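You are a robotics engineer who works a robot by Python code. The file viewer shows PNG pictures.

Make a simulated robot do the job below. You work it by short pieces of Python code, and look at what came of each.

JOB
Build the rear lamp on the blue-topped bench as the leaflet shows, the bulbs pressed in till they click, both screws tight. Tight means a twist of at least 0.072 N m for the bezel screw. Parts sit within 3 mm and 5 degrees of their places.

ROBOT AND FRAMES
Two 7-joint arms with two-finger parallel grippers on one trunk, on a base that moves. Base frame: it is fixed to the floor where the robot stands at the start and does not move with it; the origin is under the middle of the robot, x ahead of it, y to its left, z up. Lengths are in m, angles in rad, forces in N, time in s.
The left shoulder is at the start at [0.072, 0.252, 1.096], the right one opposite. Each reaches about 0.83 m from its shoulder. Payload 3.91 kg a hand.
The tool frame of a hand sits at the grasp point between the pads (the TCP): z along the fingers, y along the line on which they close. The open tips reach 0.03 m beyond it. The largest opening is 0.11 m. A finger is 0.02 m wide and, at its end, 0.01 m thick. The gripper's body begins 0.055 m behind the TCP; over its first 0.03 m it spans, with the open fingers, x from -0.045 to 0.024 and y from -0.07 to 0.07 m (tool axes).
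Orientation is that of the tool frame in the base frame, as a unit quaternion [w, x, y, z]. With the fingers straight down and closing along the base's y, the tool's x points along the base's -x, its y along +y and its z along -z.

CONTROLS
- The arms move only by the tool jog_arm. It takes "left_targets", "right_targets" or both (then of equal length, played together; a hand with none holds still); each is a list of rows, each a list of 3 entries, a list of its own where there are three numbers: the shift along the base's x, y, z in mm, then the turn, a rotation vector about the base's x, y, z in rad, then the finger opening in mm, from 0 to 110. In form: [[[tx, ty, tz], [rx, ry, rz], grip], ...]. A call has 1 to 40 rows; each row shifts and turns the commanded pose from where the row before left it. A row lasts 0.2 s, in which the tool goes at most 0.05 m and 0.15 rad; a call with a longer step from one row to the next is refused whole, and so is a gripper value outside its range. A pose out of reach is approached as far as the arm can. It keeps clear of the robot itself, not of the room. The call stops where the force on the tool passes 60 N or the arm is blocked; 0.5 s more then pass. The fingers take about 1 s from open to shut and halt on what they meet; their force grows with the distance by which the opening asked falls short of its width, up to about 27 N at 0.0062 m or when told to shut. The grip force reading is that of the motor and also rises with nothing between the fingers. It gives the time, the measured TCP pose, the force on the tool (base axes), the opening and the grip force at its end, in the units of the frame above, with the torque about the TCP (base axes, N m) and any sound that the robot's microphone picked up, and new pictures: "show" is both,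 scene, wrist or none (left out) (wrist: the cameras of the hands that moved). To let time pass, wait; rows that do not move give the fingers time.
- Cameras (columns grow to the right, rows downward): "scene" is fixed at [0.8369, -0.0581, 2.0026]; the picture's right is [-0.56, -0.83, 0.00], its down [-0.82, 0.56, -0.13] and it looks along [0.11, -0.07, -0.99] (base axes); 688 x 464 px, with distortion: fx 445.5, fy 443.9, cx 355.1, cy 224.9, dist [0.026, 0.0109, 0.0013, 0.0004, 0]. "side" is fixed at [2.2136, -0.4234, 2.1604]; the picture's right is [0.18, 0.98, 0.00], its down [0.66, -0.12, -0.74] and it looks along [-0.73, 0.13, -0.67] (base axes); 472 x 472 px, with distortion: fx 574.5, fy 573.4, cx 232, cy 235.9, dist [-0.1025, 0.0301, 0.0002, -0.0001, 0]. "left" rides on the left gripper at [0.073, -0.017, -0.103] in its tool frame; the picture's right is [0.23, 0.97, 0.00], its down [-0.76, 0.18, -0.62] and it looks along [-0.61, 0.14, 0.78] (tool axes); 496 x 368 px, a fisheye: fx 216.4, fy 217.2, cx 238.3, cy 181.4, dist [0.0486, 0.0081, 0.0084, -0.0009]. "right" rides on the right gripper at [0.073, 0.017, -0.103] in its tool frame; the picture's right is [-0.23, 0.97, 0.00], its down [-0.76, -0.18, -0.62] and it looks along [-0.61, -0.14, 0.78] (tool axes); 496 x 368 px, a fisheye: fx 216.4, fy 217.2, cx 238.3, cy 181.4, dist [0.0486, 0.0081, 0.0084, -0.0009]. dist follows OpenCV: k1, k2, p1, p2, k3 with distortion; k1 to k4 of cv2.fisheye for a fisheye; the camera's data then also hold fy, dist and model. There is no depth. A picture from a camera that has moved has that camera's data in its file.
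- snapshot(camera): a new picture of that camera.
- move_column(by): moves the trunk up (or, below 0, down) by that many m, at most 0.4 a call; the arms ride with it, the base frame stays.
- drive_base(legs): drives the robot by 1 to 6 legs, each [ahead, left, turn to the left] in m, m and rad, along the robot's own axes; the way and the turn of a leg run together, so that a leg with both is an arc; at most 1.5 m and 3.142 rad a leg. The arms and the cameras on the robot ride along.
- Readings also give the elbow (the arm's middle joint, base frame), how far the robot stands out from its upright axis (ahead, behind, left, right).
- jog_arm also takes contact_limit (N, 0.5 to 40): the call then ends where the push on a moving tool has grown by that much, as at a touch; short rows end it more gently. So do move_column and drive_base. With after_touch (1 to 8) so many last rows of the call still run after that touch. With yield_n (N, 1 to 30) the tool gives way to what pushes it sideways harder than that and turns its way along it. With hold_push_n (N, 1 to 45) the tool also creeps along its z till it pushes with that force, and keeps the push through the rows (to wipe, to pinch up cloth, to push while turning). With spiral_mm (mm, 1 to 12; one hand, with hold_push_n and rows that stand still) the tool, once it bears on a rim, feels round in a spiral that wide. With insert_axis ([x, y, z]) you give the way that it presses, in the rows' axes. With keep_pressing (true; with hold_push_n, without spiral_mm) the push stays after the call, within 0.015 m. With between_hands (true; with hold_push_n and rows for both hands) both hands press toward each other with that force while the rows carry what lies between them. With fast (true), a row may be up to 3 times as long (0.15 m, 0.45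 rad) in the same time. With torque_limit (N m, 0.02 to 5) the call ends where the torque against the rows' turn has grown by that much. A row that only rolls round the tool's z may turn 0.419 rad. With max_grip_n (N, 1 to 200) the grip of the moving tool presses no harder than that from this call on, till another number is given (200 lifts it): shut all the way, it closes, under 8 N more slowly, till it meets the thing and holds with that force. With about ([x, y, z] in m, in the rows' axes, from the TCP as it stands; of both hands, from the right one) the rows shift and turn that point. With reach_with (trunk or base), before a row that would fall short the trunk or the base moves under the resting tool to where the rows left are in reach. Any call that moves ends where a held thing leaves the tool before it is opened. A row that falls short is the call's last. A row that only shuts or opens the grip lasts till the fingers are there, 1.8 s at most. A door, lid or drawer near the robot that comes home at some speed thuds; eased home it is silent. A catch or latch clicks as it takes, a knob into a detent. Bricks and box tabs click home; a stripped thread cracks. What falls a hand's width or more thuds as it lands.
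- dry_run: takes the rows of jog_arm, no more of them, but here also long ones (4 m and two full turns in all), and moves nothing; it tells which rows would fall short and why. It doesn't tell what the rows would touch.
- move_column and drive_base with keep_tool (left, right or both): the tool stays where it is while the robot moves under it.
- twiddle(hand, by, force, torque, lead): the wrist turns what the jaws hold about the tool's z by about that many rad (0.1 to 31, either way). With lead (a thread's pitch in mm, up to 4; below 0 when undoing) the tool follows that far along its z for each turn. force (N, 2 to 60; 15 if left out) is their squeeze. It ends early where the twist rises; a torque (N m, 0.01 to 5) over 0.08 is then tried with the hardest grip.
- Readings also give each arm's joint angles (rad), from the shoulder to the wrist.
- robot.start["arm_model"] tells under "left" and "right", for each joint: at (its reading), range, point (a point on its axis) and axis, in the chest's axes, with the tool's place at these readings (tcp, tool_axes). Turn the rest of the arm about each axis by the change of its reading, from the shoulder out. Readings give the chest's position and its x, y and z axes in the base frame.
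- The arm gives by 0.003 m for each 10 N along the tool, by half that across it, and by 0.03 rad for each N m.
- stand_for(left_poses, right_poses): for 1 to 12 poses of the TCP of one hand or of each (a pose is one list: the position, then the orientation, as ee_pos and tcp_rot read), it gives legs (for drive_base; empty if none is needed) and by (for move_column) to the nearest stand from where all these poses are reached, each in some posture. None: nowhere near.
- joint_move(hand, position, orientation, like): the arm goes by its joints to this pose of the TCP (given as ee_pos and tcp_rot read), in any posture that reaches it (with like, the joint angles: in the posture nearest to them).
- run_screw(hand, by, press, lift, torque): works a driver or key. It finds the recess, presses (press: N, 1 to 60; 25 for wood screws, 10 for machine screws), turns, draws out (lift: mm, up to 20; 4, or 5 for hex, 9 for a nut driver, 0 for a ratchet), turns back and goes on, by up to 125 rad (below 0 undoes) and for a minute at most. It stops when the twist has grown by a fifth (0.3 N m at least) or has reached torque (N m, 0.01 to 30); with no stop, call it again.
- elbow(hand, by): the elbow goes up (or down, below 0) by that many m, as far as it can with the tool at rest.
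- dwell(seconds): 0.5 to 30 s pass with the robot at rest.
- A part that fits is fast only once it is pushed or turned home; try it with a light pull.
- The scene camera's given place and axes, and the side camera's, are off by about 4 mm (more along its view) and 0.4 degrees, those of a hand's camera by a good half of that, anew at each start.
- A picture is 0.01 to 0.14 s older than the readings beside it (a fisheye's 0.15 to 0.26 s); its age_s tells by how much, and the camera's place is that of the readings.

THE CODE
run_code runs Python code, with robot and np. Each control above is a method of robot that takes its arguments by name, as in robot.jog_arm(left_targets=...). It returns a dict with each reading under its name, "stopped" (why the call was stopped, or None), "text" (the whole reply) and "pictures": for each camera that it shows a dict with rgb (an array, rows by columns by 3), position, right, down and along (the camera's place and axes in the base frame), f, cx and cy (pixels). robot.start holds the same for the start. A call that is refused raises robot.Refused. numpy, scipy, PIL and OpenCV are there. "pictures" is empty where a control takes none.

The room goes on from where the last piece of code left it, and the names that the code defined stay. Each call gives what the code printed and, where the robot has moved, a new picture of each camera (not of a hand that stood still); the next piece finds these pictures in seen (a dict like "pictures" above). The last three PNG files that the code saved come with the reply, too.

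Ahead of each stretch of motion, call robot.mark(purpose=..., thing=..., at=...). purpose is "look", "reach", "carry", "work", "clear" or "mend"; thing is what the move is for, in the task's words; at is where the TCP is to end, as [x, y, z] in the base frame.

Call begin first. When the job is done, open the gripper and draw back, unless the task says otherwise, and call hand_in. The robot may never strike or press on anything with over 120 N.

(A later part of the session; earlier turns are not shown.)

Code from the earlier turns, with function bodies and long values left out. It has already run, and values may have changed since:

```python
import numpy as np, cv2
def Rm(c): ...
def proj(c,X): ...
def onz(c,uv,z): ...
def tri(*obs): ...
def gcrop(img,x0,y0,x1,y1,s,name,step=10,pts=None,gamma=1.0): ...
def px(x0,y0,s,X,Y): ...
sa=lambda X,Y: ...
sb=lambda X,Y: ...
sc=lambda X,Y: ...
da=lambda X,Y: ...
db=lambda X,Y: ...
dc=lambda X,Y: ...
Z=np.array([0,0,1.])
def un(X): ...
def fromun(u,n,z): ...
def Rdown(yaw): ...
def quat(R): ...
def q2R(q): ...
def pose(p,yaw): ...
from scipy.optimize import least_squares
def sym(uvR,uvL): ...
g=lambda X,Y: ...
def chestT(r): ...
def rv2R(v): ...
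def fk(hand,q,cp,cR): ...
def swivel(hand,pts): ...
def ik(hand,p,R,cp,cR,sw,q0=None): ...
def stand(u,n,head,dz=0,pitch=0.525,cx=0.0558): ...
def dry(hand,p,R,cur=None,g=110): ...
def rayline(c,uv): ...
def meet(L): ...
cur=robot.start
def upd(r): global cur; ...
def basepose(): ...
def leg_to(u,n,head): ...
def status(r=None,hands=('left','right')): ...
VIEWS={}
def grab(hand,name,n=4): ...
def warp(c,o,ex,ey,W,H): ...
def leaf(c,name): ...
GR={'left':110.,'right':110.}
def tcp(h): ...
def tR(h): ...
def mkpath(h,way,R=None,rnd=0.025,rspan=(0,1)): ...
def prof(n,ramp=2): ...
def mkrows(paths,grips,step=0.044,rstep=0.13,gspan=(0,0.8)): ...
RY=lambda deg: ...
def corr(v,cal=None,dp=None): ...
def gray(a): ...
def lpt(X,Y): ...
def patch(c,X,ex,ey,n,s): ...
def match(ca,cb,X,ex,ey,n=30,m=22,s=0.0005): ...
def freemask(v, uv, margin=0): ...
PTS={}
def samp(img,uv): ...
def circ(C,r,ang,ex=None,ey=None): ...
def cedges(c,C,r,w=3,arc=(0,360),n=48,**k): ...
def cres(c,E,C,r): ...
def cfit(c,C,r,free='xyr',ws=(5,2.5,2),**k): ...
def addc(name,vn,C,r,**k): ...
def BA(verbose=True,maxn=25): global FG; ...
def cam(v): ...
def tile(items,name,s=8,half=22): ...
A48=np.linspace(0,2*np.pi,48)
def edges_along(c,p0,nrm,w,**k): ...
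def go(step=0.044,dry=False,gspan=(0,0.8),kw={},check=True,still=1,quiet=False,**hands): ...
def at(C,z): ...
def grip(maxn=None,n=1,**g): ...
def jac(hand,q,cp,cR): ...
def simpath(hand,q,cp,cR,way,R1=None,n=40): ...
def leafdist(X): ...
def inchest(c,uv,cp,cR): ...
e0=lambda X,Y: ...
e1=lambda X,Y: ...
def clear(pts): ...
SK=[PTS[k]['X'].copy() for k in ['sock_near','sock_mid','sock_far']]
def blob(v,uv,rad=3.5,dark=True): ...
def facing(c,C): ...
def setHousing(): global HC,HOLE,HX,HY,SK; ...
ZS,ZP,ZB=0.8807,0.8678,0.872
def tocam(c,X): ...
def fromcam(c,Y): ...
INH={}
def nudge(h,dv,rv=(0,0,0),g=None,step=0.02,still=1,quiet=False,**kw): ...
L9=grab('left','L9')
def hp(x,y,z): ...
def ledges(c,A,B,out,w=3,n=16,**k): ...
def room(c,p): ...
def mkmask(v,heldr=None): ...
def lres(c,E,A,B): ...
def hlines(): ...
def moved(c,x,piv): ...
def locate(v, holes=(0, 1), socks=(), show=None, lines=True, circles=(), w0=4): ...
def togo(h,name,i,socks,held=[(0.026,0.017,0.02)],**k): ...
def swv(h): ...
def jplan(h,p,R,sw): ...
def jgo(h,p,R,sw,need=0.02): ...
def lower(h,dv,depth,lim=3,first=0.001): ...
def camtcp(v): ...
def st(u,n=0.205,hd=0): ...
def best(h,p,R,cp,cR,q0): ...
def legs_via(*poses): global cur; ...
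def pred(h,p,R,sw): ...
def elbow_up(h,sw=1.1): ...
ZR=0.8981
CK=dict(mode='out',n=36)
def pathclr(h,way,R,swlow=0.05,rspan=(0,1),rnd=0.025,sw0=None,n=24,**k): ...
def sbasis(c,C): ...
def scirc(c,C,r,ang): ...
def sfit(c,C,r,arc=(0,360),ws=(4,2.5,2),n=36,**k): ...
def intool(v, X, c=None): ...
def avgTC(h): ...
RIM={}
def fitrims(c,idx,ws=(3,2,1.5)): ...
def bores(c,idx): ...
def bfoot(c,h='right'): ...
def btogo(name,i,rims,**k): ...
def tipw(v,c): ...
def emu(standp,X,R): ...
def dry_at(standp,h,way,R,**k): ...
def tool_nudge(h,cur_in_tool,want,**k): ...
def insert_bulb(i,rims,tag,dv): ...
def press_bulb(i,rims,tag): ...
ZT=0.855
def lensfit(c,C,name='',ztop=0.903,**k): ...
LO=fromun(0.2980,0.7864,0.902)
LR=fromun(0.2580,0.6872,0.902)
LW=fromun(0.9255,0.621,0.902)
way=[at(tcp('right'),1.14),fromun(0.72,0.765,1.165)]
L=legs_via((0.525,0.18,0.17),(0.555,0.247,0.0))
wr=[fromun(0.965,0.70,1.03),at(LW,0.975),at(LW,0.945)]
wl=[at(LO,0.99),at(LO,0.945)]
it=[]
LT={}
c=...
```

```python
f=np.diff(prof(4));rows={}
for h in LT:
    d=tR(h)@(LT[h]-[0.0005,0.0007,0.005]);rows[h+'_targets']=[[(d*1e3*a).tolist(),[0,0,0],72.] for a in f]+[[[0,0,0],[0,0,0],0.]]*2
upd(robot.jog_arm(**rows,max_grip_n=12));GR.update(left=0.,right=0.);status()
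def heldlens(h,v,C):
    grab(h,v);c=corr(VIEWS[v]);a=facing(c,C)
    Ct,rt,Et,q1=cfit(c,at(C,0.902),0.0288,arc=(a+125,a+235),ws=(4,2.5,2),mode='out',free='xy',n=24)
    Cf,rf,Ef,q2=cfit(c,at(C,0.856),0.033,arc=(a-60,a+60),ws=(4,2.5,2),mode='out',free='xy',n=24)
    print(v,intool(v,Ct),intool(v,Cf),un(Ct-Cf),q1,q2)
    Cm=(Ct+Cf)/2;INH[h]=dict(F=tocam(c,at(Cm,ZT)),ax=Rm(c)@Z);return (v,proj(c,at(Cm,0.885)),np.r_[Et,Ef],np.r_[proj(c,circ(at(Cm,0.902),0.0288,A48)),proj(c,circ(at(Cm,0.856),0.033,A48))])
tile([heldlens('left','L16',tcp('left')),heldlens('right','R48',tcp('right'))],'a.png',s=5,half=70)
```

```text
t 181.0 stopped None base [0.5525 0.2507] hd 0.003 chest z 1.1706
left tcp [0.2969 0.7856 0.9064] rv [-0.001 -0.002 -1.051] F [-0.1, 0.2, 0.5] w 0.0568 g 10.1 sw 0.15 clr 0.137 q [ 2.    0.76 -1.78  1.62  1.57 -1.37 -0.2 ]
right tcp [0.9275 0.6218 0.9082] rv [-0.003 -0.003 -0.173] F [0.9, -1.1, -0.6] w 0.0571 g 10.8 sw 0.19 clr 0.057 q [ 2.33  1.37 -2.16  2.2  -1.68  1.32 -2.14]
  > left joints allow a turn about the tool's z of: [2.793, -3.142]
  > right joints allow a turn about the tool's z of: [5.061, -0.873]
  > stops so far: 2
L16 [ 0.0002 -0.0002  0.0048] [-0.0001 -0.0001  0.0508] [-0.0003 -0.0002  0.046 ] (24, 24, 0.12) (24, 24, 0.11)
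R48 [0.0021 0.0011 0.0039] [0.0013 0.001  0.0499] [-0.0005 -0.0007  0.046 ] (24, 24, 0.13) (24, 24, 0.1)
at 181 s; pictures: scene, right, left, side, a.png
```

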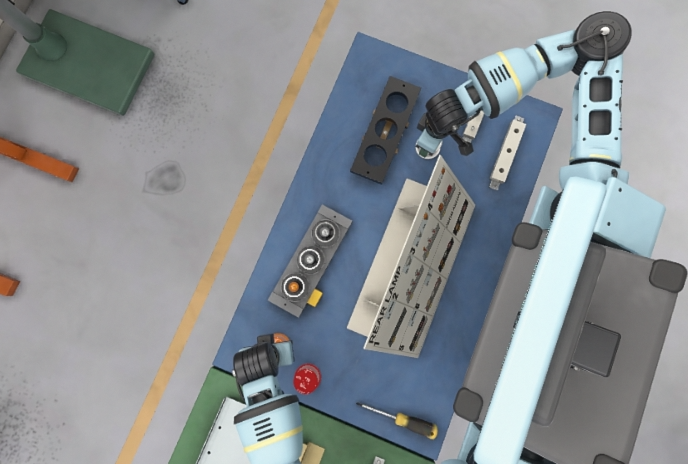

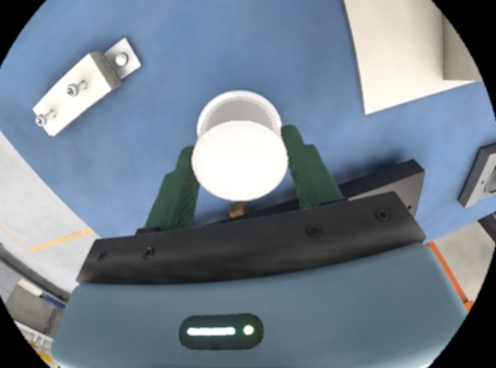

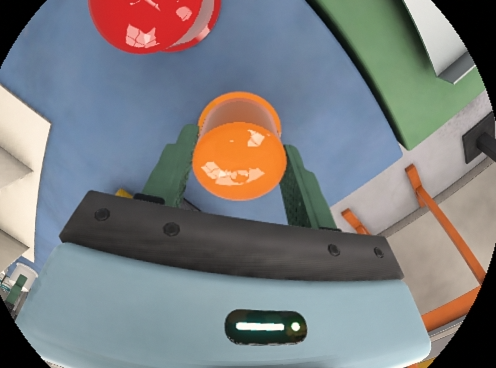

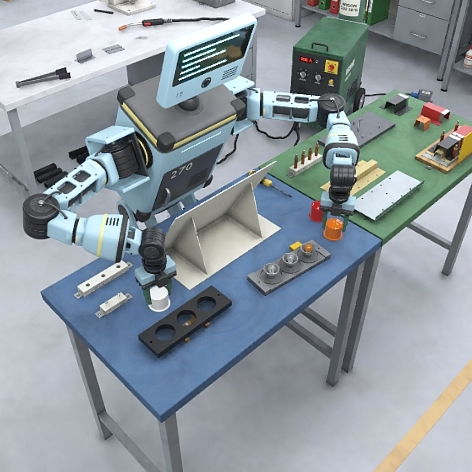

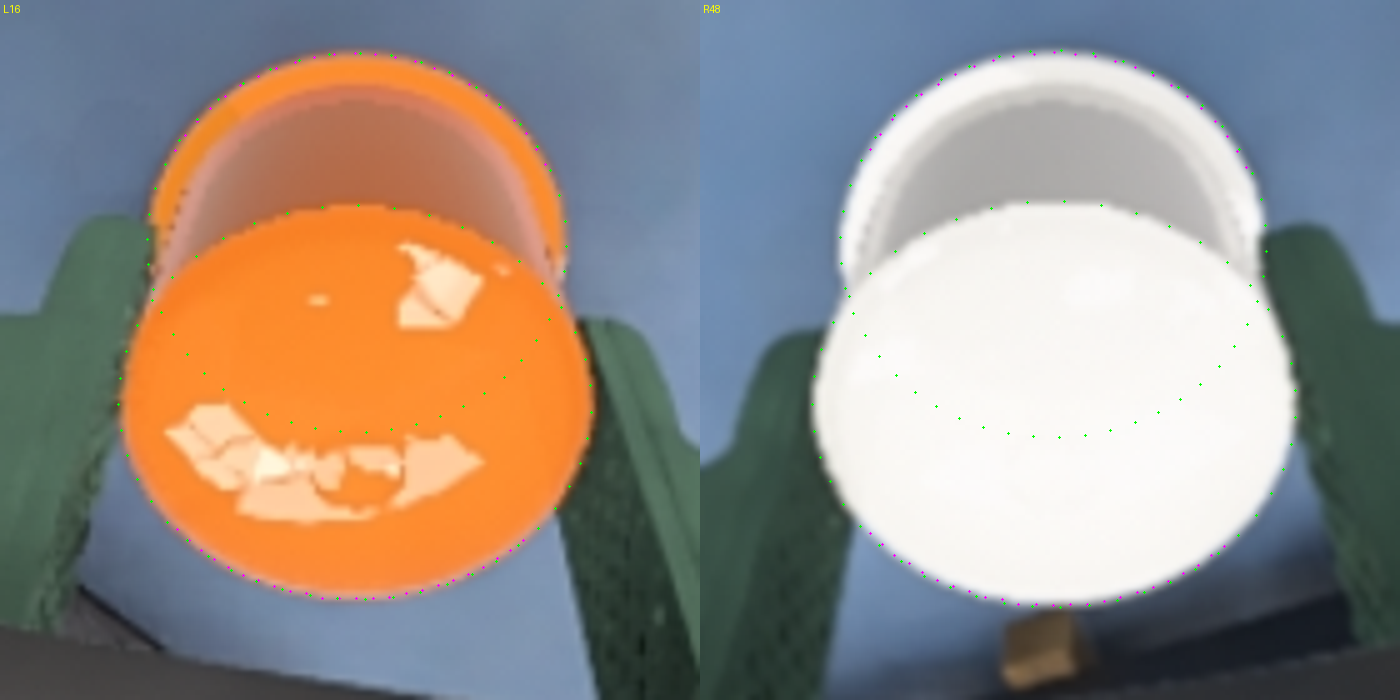

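```python
def heldlens(h,v,new=True):
    if new: grab(h,v)
    V=VIEWS[v];c=corr(V);C=at(camtcp(v),0);a=facing(c,C);dz0=(camtcp(v)[2]-V['tcp'][2])/2;x=np.array([0,0,dz0])
    for w in(4,2.5,2):
        Et=cedges(c,at(C,0.902)+x,0.0288,w,arc=(a+112,a+248),mode='out',n=30);Ef=cedges(c,at(C,0.856)+x,0.033,w,arc=(a-68,a+68),mode='out',n=30)
        x=least_squares(lambda x:np.r_[cres(c,Et,at(C,0.902)+x,0.0288),cres(c,Ef,at(C,0.856)+x,0.033),(x[2]-dz0)/0.001*0.7],x,loss='soft_l1',f_scale=0.3,x_scale=1e-3).x
    F=at(C,ZT)+x;INH[h]=dict(F=tocam(c,F),ax=Rm(c)@Z);print(v,'flange in tool',intool(v,F),'dz',round(x[2],4),round(dz0,4))
heldlens('left','L16',False);heldlens('right','R48',False)
LH=[(0.03,0.003,0.048),(0.034,0.047,0.052)]
def ltogo(h,name,i,rims=(),z=ZP,**k):
    grab(h,name,5);mkmask(name,LH);c=locate(name,circles=[(RIM[j][0],RIM[j][1],CK) for j in rims],**k);F=fromcam(c,INH[h]['F']);ax=Rm(c).T@INH[h]['ax']
    dv=at(SK[i],z)-F;print('to go',un(dv)*1e3,'axis',un(ax))
    gcrop(VIEWS[name]['rgb'],165,55,315,215,6,'b.png',pts=np.r_[proj(c,circ(at(SK[i],0.8705),0.0342,A48)),proj(c,circ(F+0.001*Z,0.033,A48))],gamma=0.8);return dv,c
robot.mark(purpose='carry',thing='amber lens',at=at(SK[0],0.919).tolist())
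wl=[at(tcp('left'),0.985),at(SK[0],0.99)];wr=[at(tcp('right'),0.975),fromun(0.96,0.70,1.04),fromun(0.80,0.78,1.11)]
assert min(pathclr('right',wr,RY(-60),swlow=-0.05,rspan=(0.45,1)),pathclr('left',wl,RY(-60)))>0.02
go(right=dict(way=wr,R=RY(-60),rnd=0.015,rspan=(0.45,1)),left=dict(way=wl,R=RY(-60),rnd=0.012),still=2)
dv,c=ltogo('left','L17',0,show='a.png');fitrims(c,[1])
```

```text
L16 flange in tool [-0.0002  0.      0.0523] dz -0.0005 0.0002
R48 flange in tool [0.001 0.001 0.052] dz -0.0011 -0.0012
arm clr 0.058 at [0.93 0.62 0.91] hand clr 0.030 ik err 0.000
arm clr 0.082 at [0.45 0.8  0.99] hand clr 0.107 ik err 0.000
t 184.5 stopped None base [0.5525 0.2507] hd 0.003 chest z 1.1683
right tcp [0.8005 0.7787 1.1073] rv [ 0.006  0.005 -1.044] F [0.3, 0.4, -0.1] w 0.0571 g 11.3 sw 0.24 clr 0.128 q [ 2.5   0.73 -1.89  1.6  -1.21  1.58 -1.28]
left tcp [0.452  0.8007 0.9906] rv [ 0.001 -0.003 -1.051] F [-0.3, -0.8, 0.8] w 0.0568 g 9.7 sw 0.13 clr 0.086 q [ 2.13  0.39 -1.7   1.46  1.7  -1.51  0.  ]
  > left joints allow a turn about the tool's z of: [2.967, -2.967]
  > right joints allow a turn about the tool's z of: [4.538, -1.745]
  > stops so far: 2
L17 hand is off its reading by [ 1.5  -1.71 -0.23] [-0.1 -0.1  0.9] med res 0.11 n 44
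to go [ -2.0711   0.3483 -71.4604] axis [ 0.0008 -0.0018  1.    ]
rim 1 [ 1.9868 -0.2524] 0.0256 (15, 17, 0.41)
at 185 s; pictures: scene, right, left, side, a.png, b.png
```

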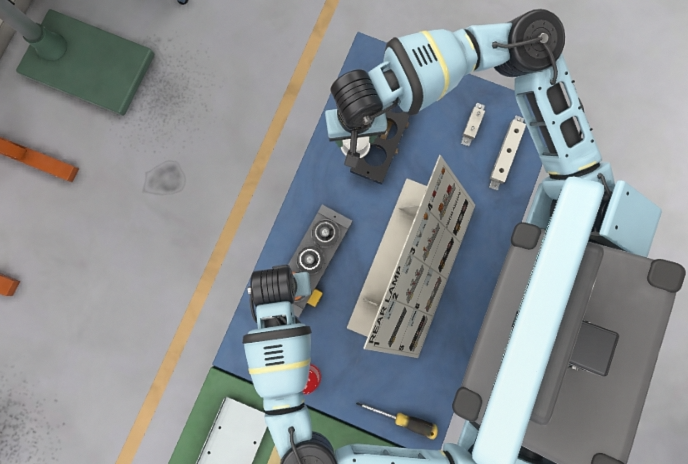

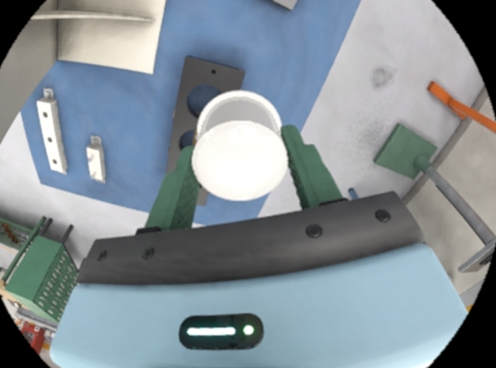

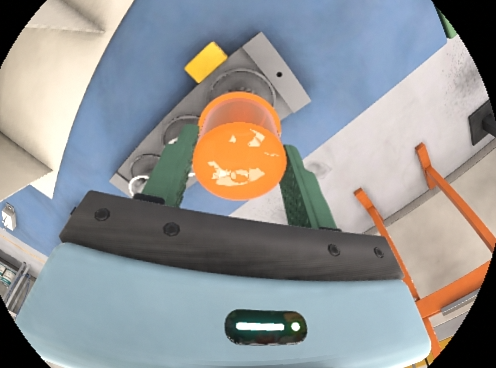

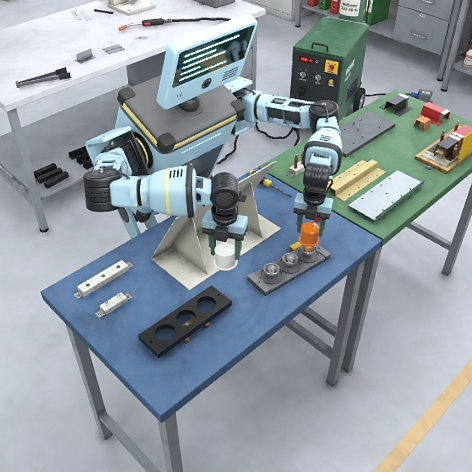

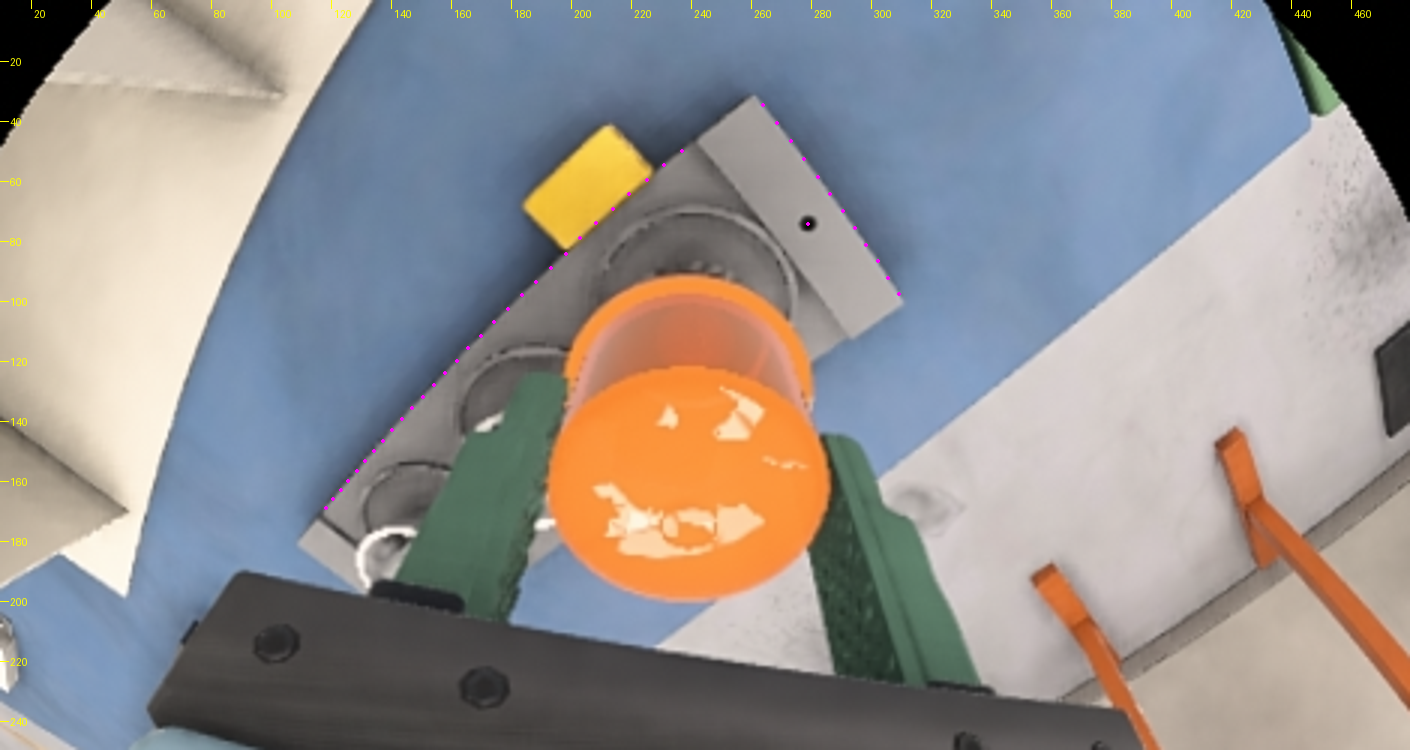

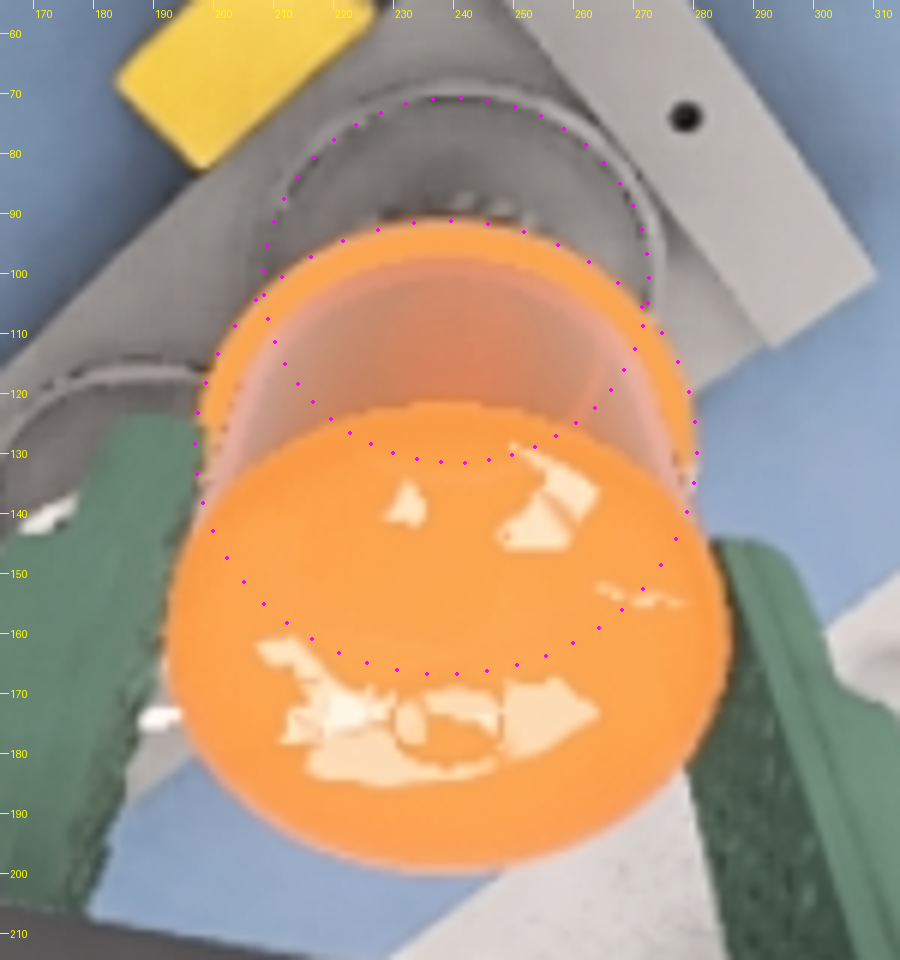

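```python
RIM[1]=(at(SK[1]+fromun(0.0003,0,0),ZR),0.0255)
def seat_lens(h,i,tag,dv,rims=()):
    nudge(h,dv+[0,0,0.0345],step=0.03,still=3);dv,c=ltogo(h,tag+'a',i,rims)
    if np.hypot(dv[0],dv[1])>0.0012:
        nudge(h,[dv[0]*0.85,dv[1]*0.85,-0.001],still=3,quiet=True);dv,c=ltogo(h,tag+'b',i,rims)
    dz=(dv[2]+0.0055)*1e3/6
    rows=[[[dv[0]*800,dv[1]*800,-0.5],[0,0,0],0]]+[[[0,0,dz+0.08],[0,0,0],0]]*6+[[[0,0,0],[0,0,0],0]]*2
    upd(robot.jog_arm(**{h+'_targets':rows},contact_limit=5));status(hands=(h,))
    if cur['stopped']: upd(robot.dwell(seconds=0.5))
    dv,c=ltogo(h,tag+'c',i,rims)
    if dv[2]<-0.009: return dv
    dz=(dv[2]-0.0008+0.0005)*1e3/3
    rows=[[[dv[0]*800,dv[1]*800,-0.5],[0,0,0],0]]+[[[0,0,dz],[0,0,0],0]]*3+[[[0,0,0],[0,0,0],0]]*2
    upd(robot.jog_arm(**{h+'_targets':rows},contact_limit=6));status(hands=(h,))
    if cur['stopped']: upd(robot.dwell(seconds=0.5))
    return ltogo(h,tag+'d',i,rims)[0]
dv=seat_lens('left',0,'L18',dv)
```

```text
t 185.6 stopped None base [0.5525 0.2507] hd 0.003 chest z 1.1707
left tcp [0.4516 0.8018 0.9548] rv [ 0.001 -0.005 -1.05 ] F [0.2, 0.2, -1.0] w 0.0568 g 10.3 sw 0.15 clr 0.076 q [ 2.07  0.39 -1.74  1.45  1.66 -1.44  0.  ]
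  > left joints allow a turn about the tool's z of: [2.967, -2.967]
  > stops so far: 2
L18a hand is off its reading by [ 1.83 -0.91  0.44] [0.1 0.1 0.3] med res 0.14 n 41
to go [ -0.3406  -0.0324 -33.5541] axis [-0.     -0.0011  1.    ]
t 187.6 stopped None base [0.5525 0.2507] hd 0.003 chest z 1.1707
left tcp [0.4516 0.7995 0.9257] rv [-0.003 -0.001 -1.044] F [0.0, -0.3, -0.2] w 0.0568 g 10.4 sw 0.15 clr 0.071 q [ 2.02  0.38 -1.75  1.45  1.62 -1.41  0.01]
  > left joints allow a turn about the tool's z of: [2.967, -2.967]
  > stops so far: 2
L18c hand is off its reading by [ 1.88 -2.66 -0.41] [-0.1 -0.1  0.1] med res 0.09 n 37
to go [-0.1542  2.1425 -6.9493] axis [ 0.0054 -0.0001  1.    ]
t 189.0 stopped None base [0.5525 0.2507] hd 0.003 chest z 1.1707
left tcp [0.4521 0.8018 0.9217] rv [ 0.001 -0.003 -1.044] F [-1.6, 1.1, 3.6] w 0.0568 g 10.1 sw 0.14 clr 0.071 q [ 2.01  0.38 -1.75  1.43  1.61 -1.4   0.  ]
  > left joints allow a turn about the tool's z of: [2.967, -2.967]
  > stops so far: 2
L18d hand is off its reading by [ 1.83 -2.9  -0.19] [-0.1 -0.1  2.1] med res 0.1 n 36
to go [-0.0428 -1.2253 -1.7418] axis [-0.0005 -0.0011  1.    ]
at 189 s; pictures: scene, left, side, b.png
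```

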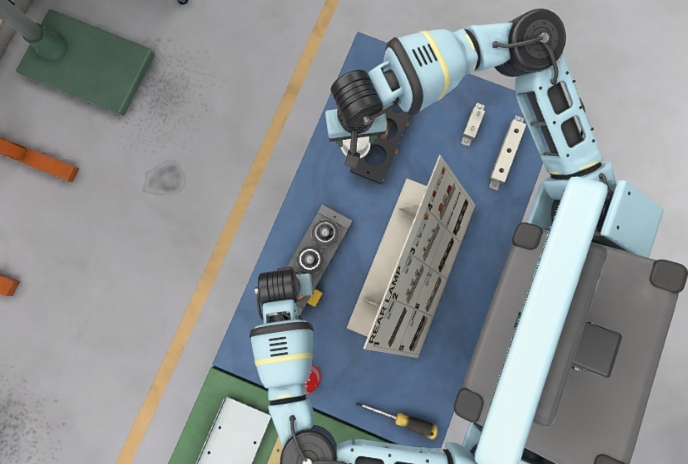

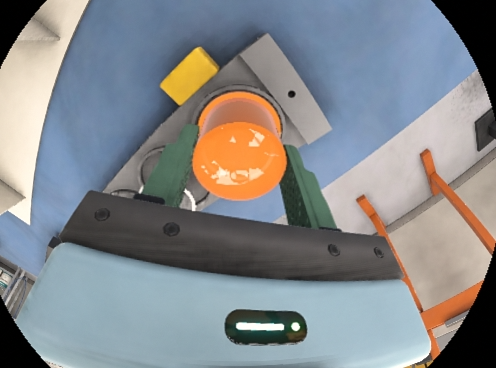

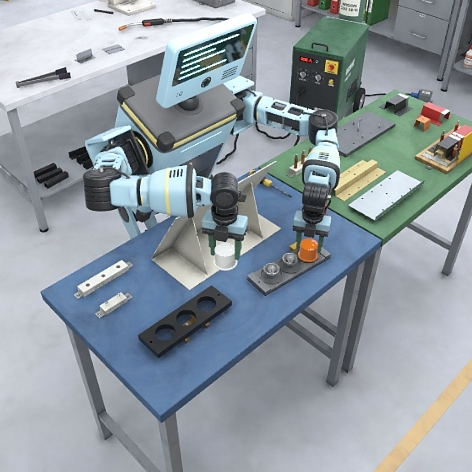

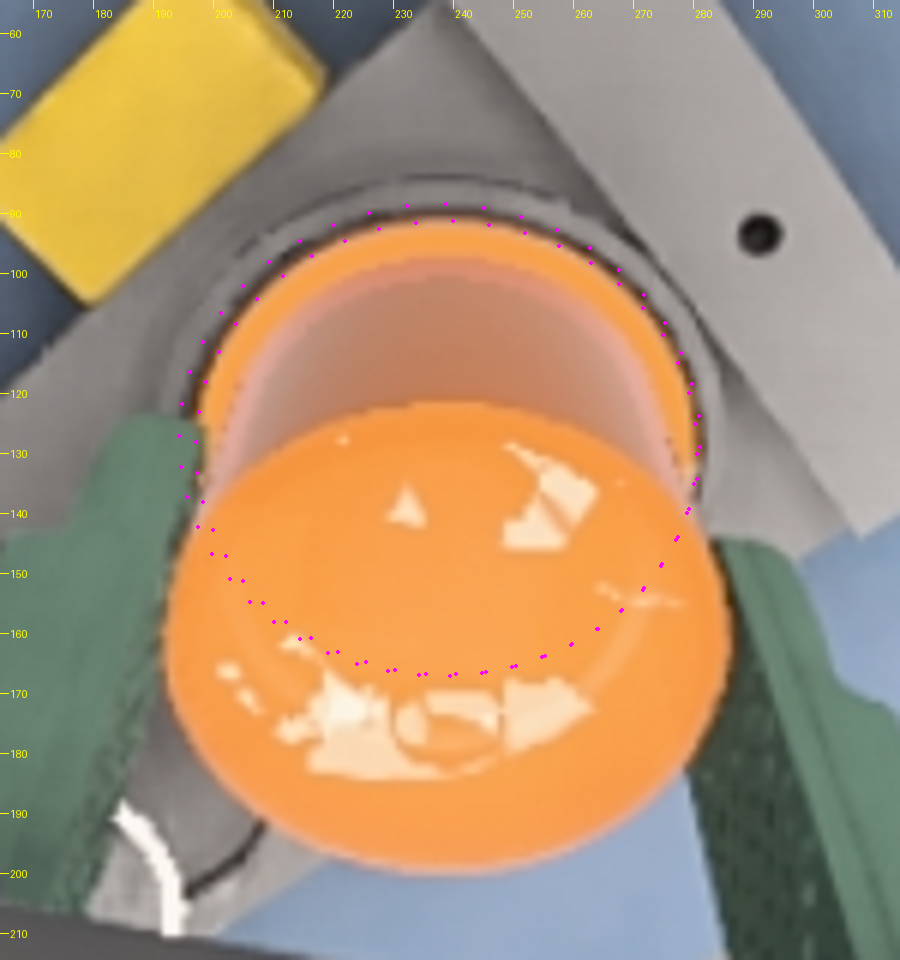

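```python
d=fromun(0,-1.2,0)
rows=[[[d[0]/2,d[1]/2,0.3],[0,0,0],0],[[d[0]/2,d[1]/2,0],[0,0,0],0],[[0,0,0],[0,0,0],0],[[0,0,-1.0],[0,0,0],0],[[0,0,-1.0],[0,0,0],0]]+[[[0,0,0],[0,0,0],0]]*3
upd(robot.jog_arm(left_targets=rows,contact_limit=6));status(hands=('left',))
if cur['stopped']: upd(robot.dwell(seconds=0.5))
dv,c=ltogo('left','L19',0)
```

```text
t 190.8 stopped None base [0.5525 0.2507] hd 0.003 chest z 1.1707
left tcp [0.4524 0.8014 0.9216] rv [ 0.002 -0.001 -1.044] F [1.7, 1.8, 7.5] w 0.0568 g 10.0 sw 0.14 clr 0.071 q [ 2.01  0.38 -1.75  1.44  1.61 -1.4   0.01]
  > left joints allow a turn about the tool's z of: [2.967, -2.967]
  > stops so far: 2
L19 hand is off its reading by [ 1.79 -1.8   0.18] [ 0.  -0.   1.9] med res 0.11 n 36
to go [-0.2114 -0.9219 -1.6317] axis [ 0.001 -0.003  1.   ]
at 191 s; pictures: scene, side, b.png
```

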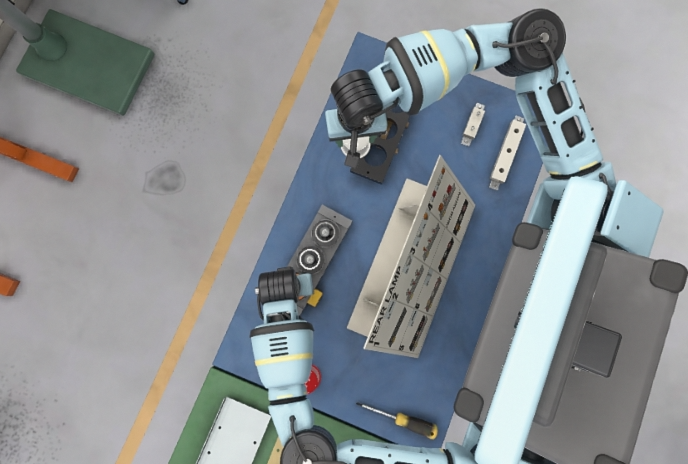

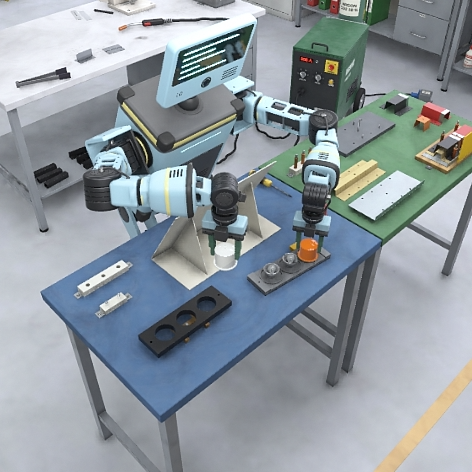

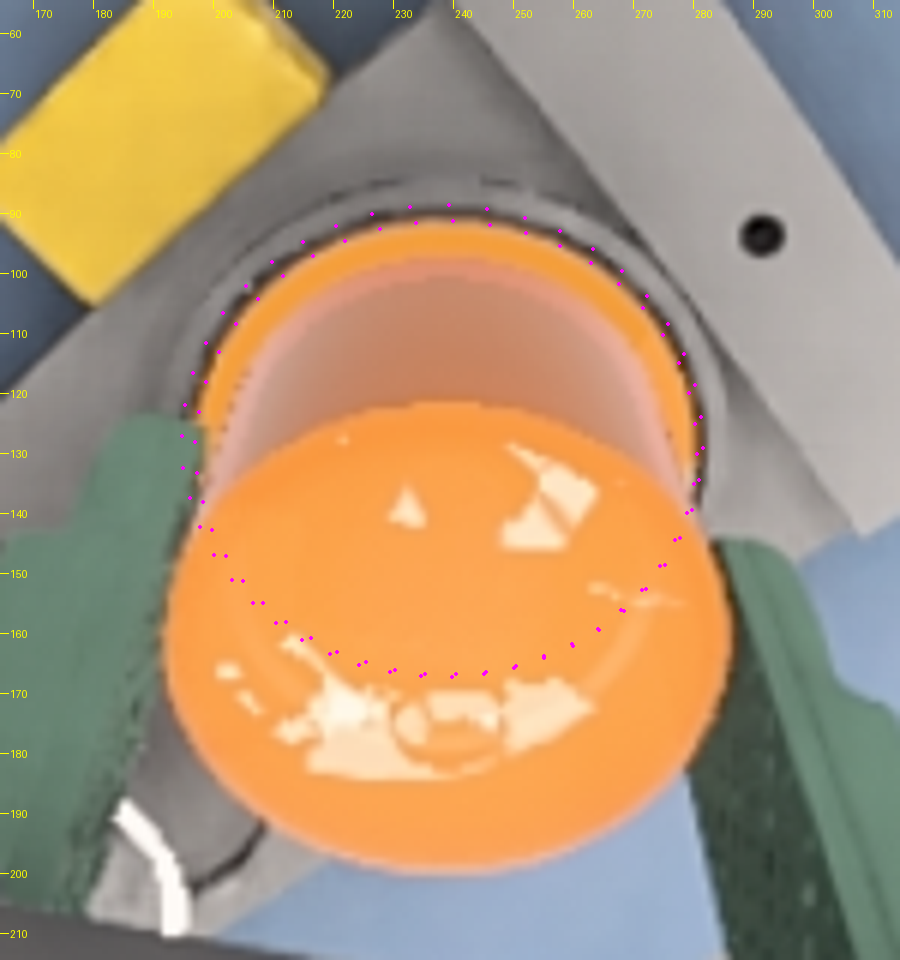

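```python
robot.mark(purpose='mend',thing='amber lens',at=at(SK[0],0.919).tolist())
nudge('left',[0,0,0.0036],still=3)
dv,c=ltogo('left','L20',0)
```

```text
t 191.7 stopped None base [0.5525 0.2507] hd 0.003 chest z 1.1707
left tcp [0.4503 0.8016 0.9208] rv [ 0.     0.    -1.044] F [-0.6, 1.0, 2.4] w 0.0568 g 9.7 sw 0.14 clr 0.070 q [ 2.01  0.38 -1.75  1.44  1.61 -1.4   0.01]
  > left joints allow a turn about the tool's z of: [2.967, -2.967]
  > stops so far: 2
L20 hand is off its reading by [ 2.13 -2.1   0.87] [0.2 0.1 1.3] med res 0.17 n 36
to go [-0.5066 -0.5685 -1.124 ] axis [ 0.0026 -0.0025  1.    ]
at 192 s; pictures: scene, side, b.png
```

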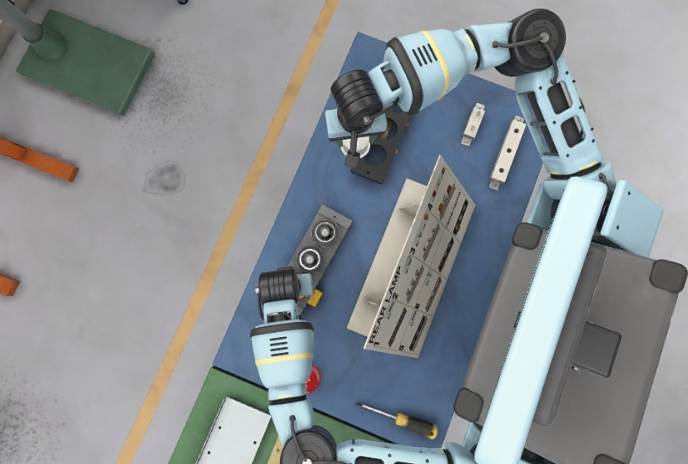

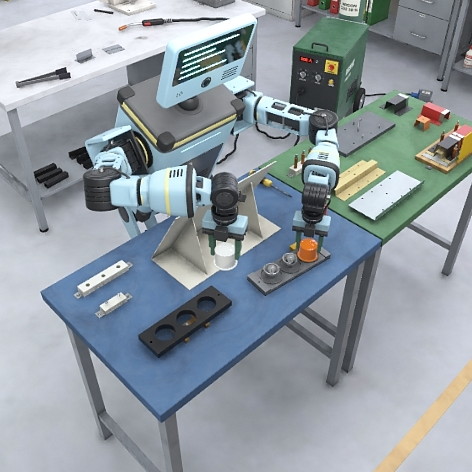

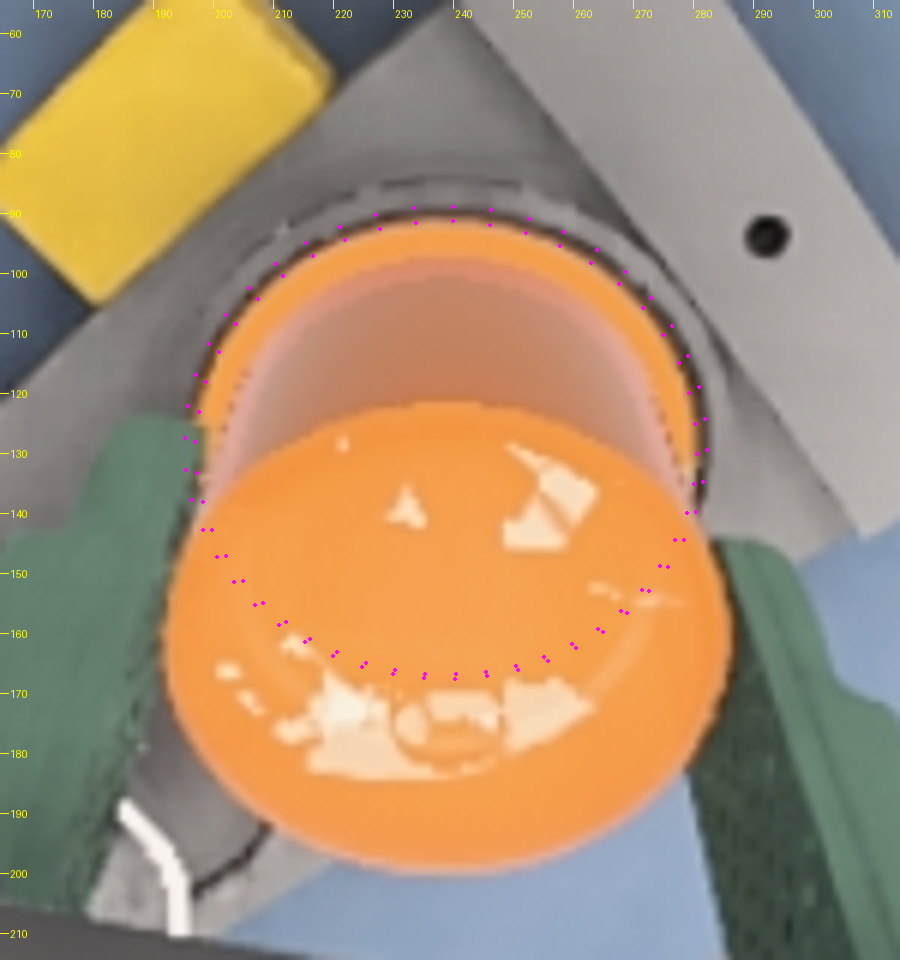

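```python
d=fromun(-0.5,-0.5,0)
rows=[[[d[0],d[1],0.6],[0,0,0],0],[[0,0,0],[0,0,0],0],[[0,0,0],[0,0,0],66]]
upd(robot.jog_arm(left_targets=rows));GR['left']=66.;status(hands=('left',))
robot.mark(purpose='clear',thing='amber lens',at=at(SK[0],0.975).tolist())
nudge('left',[0,0,0.055],g=78,step=0.025,still=2)
grab('left','L21',6);mkmask('L21');c=locate('L21',show='a.png')
def lenspose(c,i,arcT=68,arcF=68):
    a=facing(c,SK[i]);x=np.zeros(3)
    for w in(3,2,1.5):
        Et=cedges(c,at(SK[i],0.9148)+x,0.0288,w,arc=(a+180-arcT,a+180+arcT),n=30);Ef=cedges(c,at(SK[i],ZP+0.002)+x,0.033,w,arc=(a-arcF,a+arcF),n=30,chan=[1,0,-1],sign=-1)
        Et=Et[[room(c,p) for p in Et]]
        s=least_squares(lambda x:np.r_[cres(c,Et,at(SK[i],0.9148)+x,0.0288)],x,loss='soft_l1',f_scale=0.3,x_scale=1e-3);x=s.x
    return x,Et,Ef
Ct,rt,Et,q=cfit(c,at(SK[0],0.9148),0.0288,free='xyz',ws=(3,2,1.5));print('top',un(Ct-at(SK[0],0.9148))*1e3,q)
gcrop(VIEWS['L21']['rgb'],180,55,300,185,8,'b.png',pts=np.r_[proj(c,circ(at(SK[0],0.9148),0.0288,A48)),proj(c,circ(at(SK[0],ZP+0.002),0.033,A48))],gamma=0.8)
```

```text
t 192.6 stopped None base [0.5525 0.2507] hd 0.003 chest z 1.1707
left tcp [0.4498 0.8003 0.921 ] rv [-0.003 -0.001 -1.044] F [0.0, -0.4, 0.5] w 0.0661 g 0.0 sw 0.14 clr 0.071 q [ 2.01  0.38 -1.75  1.44  1.61 -1.4   0.01]
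  > left joints allow a turn about the tool's z of: [2.967, -2.967]
  > stops so far: 2
t 193.9 stopped None base [0.5525 0.2507] hd 0.003 chest z 1.1698
left tcp [0.4501 0.7999 0.9767] rv [-0.003 -0.001 -1.044] F [0.2, 0.3, 0.2] w 0.078 g 0.0 sw 0.14 clr 0.082 q [ 2.1   0.39 -1.71  1.46  1.68 -1.48  0.01]
  > left joints allow a turn about the tool's z of: [2.967, -2.967]
  > stops so far: 2
L21 hand is off its reading by [ 0.48 -0.9   0.16] [-0.5 -0.6  1.9] med res 0.15 n 45
top [-0.3832 -0.4432  2.0022] (47, 48, 0.22)
at 194 s; pictures: scene, left, side, a.png, b.png
```

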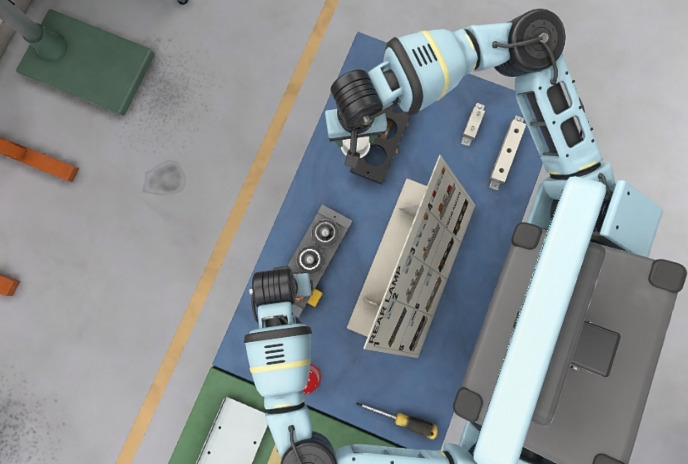

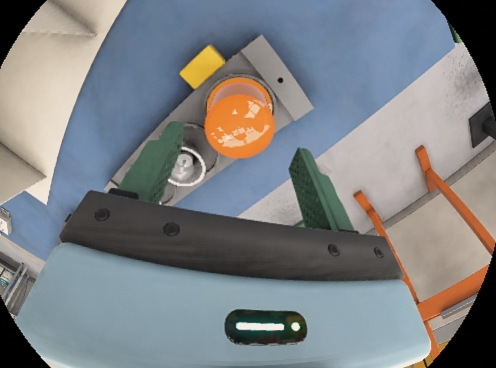

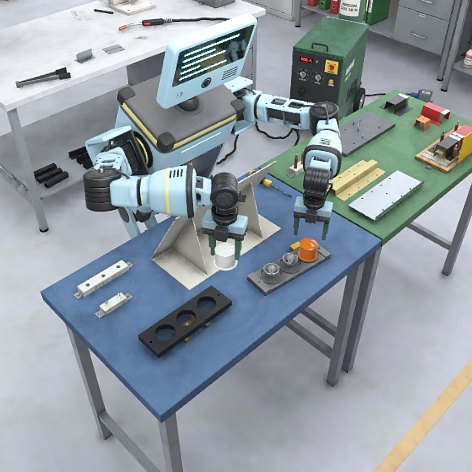

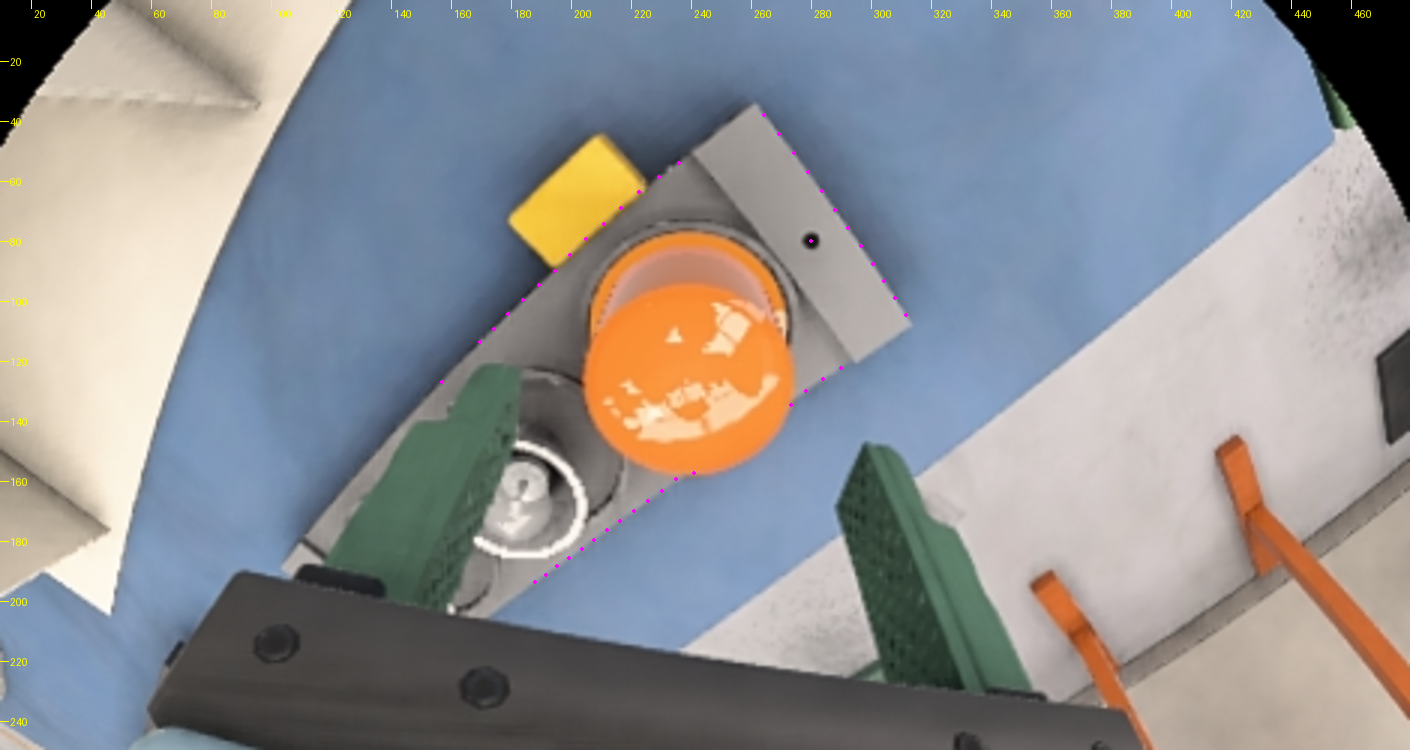

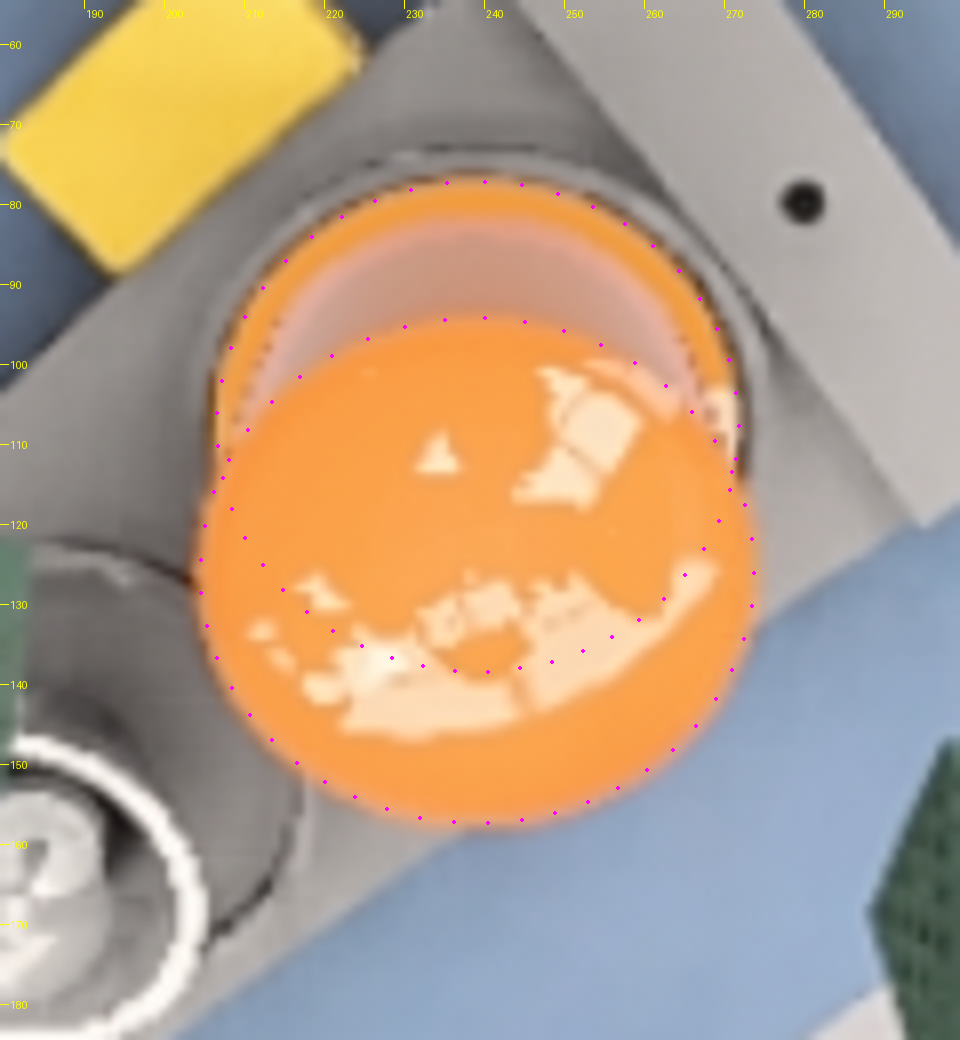

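```python
robot.mark(purpose='carry',thing='white lens',at=at(SK[1],0.921).tolist())
wl=[fromun(0.32,0.76,0.985),at(LR,0.975),at(LR,0.945)];wr=[fromun(0.60,0.785,1.11),at(SK[1],1.10)]
assert min(pathclr('right',wr,RY(-60),swlow=-0.05),pathclr('left',wl,RY(-60)))>0.02
go(right=dict(way=wr,R=RY(-60),rnd=0.015),left=dict(way=wl,R=RY(-60),rnd=0.015),still=0)
elbow_up('right')
dv,c=ltogo('right','R49',1,show='a.png')
print([pred('right',at(SK[1],z),RY(-60),swv('right')-3*(1.10-z))[0] for z in (1.0,0.955,0.92)])
```

```text
arm clr 0.034 at [0.53 0.79 1.1 ] hand clr 0.110 ik err 0.000
arm clr 0.082 at [0.45 0.8  0.98] hand clr 0.077 ik err 0.000
t 196.2 stopped None base [0.5525 0.2507] hd 0.003 chest z 1.1706
right tcp [0.5256 0.7901 1.1004] rv [-0.001 -0.002 -1.046] F [-0.4, 0.6, -0.7] w 0.0571 g 11.0 sw 0.40 clr 0.088 q [ 2.39  0.02 -1.81  1.14 -1.11  1.54 -1.03]
left tcp [0.2593 0.6855 0.9446] rv [-0.003 -0.001 -1.044] F [0.3, 1.1, -0.9] w 0.078 g 0.0 sw 0.10 clr 0.124 q [ 2.09  1.06 -1.77  2.05  1.56 -1.45 -0.06]
  > left joints allow a turn about the tool's z of: [2.793, -2.967]
  > right joints allow a turn about the tool's z of: [4.363, -1.92]
  > stops so far: 2
t 197.7 stopped None base [0.5525 0.2507] hd 0.003 chest z 1.1693
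right tcp [0.5264 0.7901 1.1006] rv [-0.001 -0.002 -1.046] F [0.0, 0.8, -0.6] w 0.0571 g 10.4 sw 1.03 clr 0.143 q [ 2.68 -0.13 -2.33  1.14 -0.55  1.29 -1.27]
  > stops so far: 2
R49 hand is off its reading by [-0.18 -2.63  0.35] [ 0.1  0.  -2.6] med res 0.11 n 42
to go [   4.3084    2.091  -180.4617] axis [ 0.0035 -0.0031  1.    ]
[np.float64(0.086), np.float64(0.052), np.float64(0.022)]
at 198 s; pictures: scene, right, left, side, a.png, b.png
```

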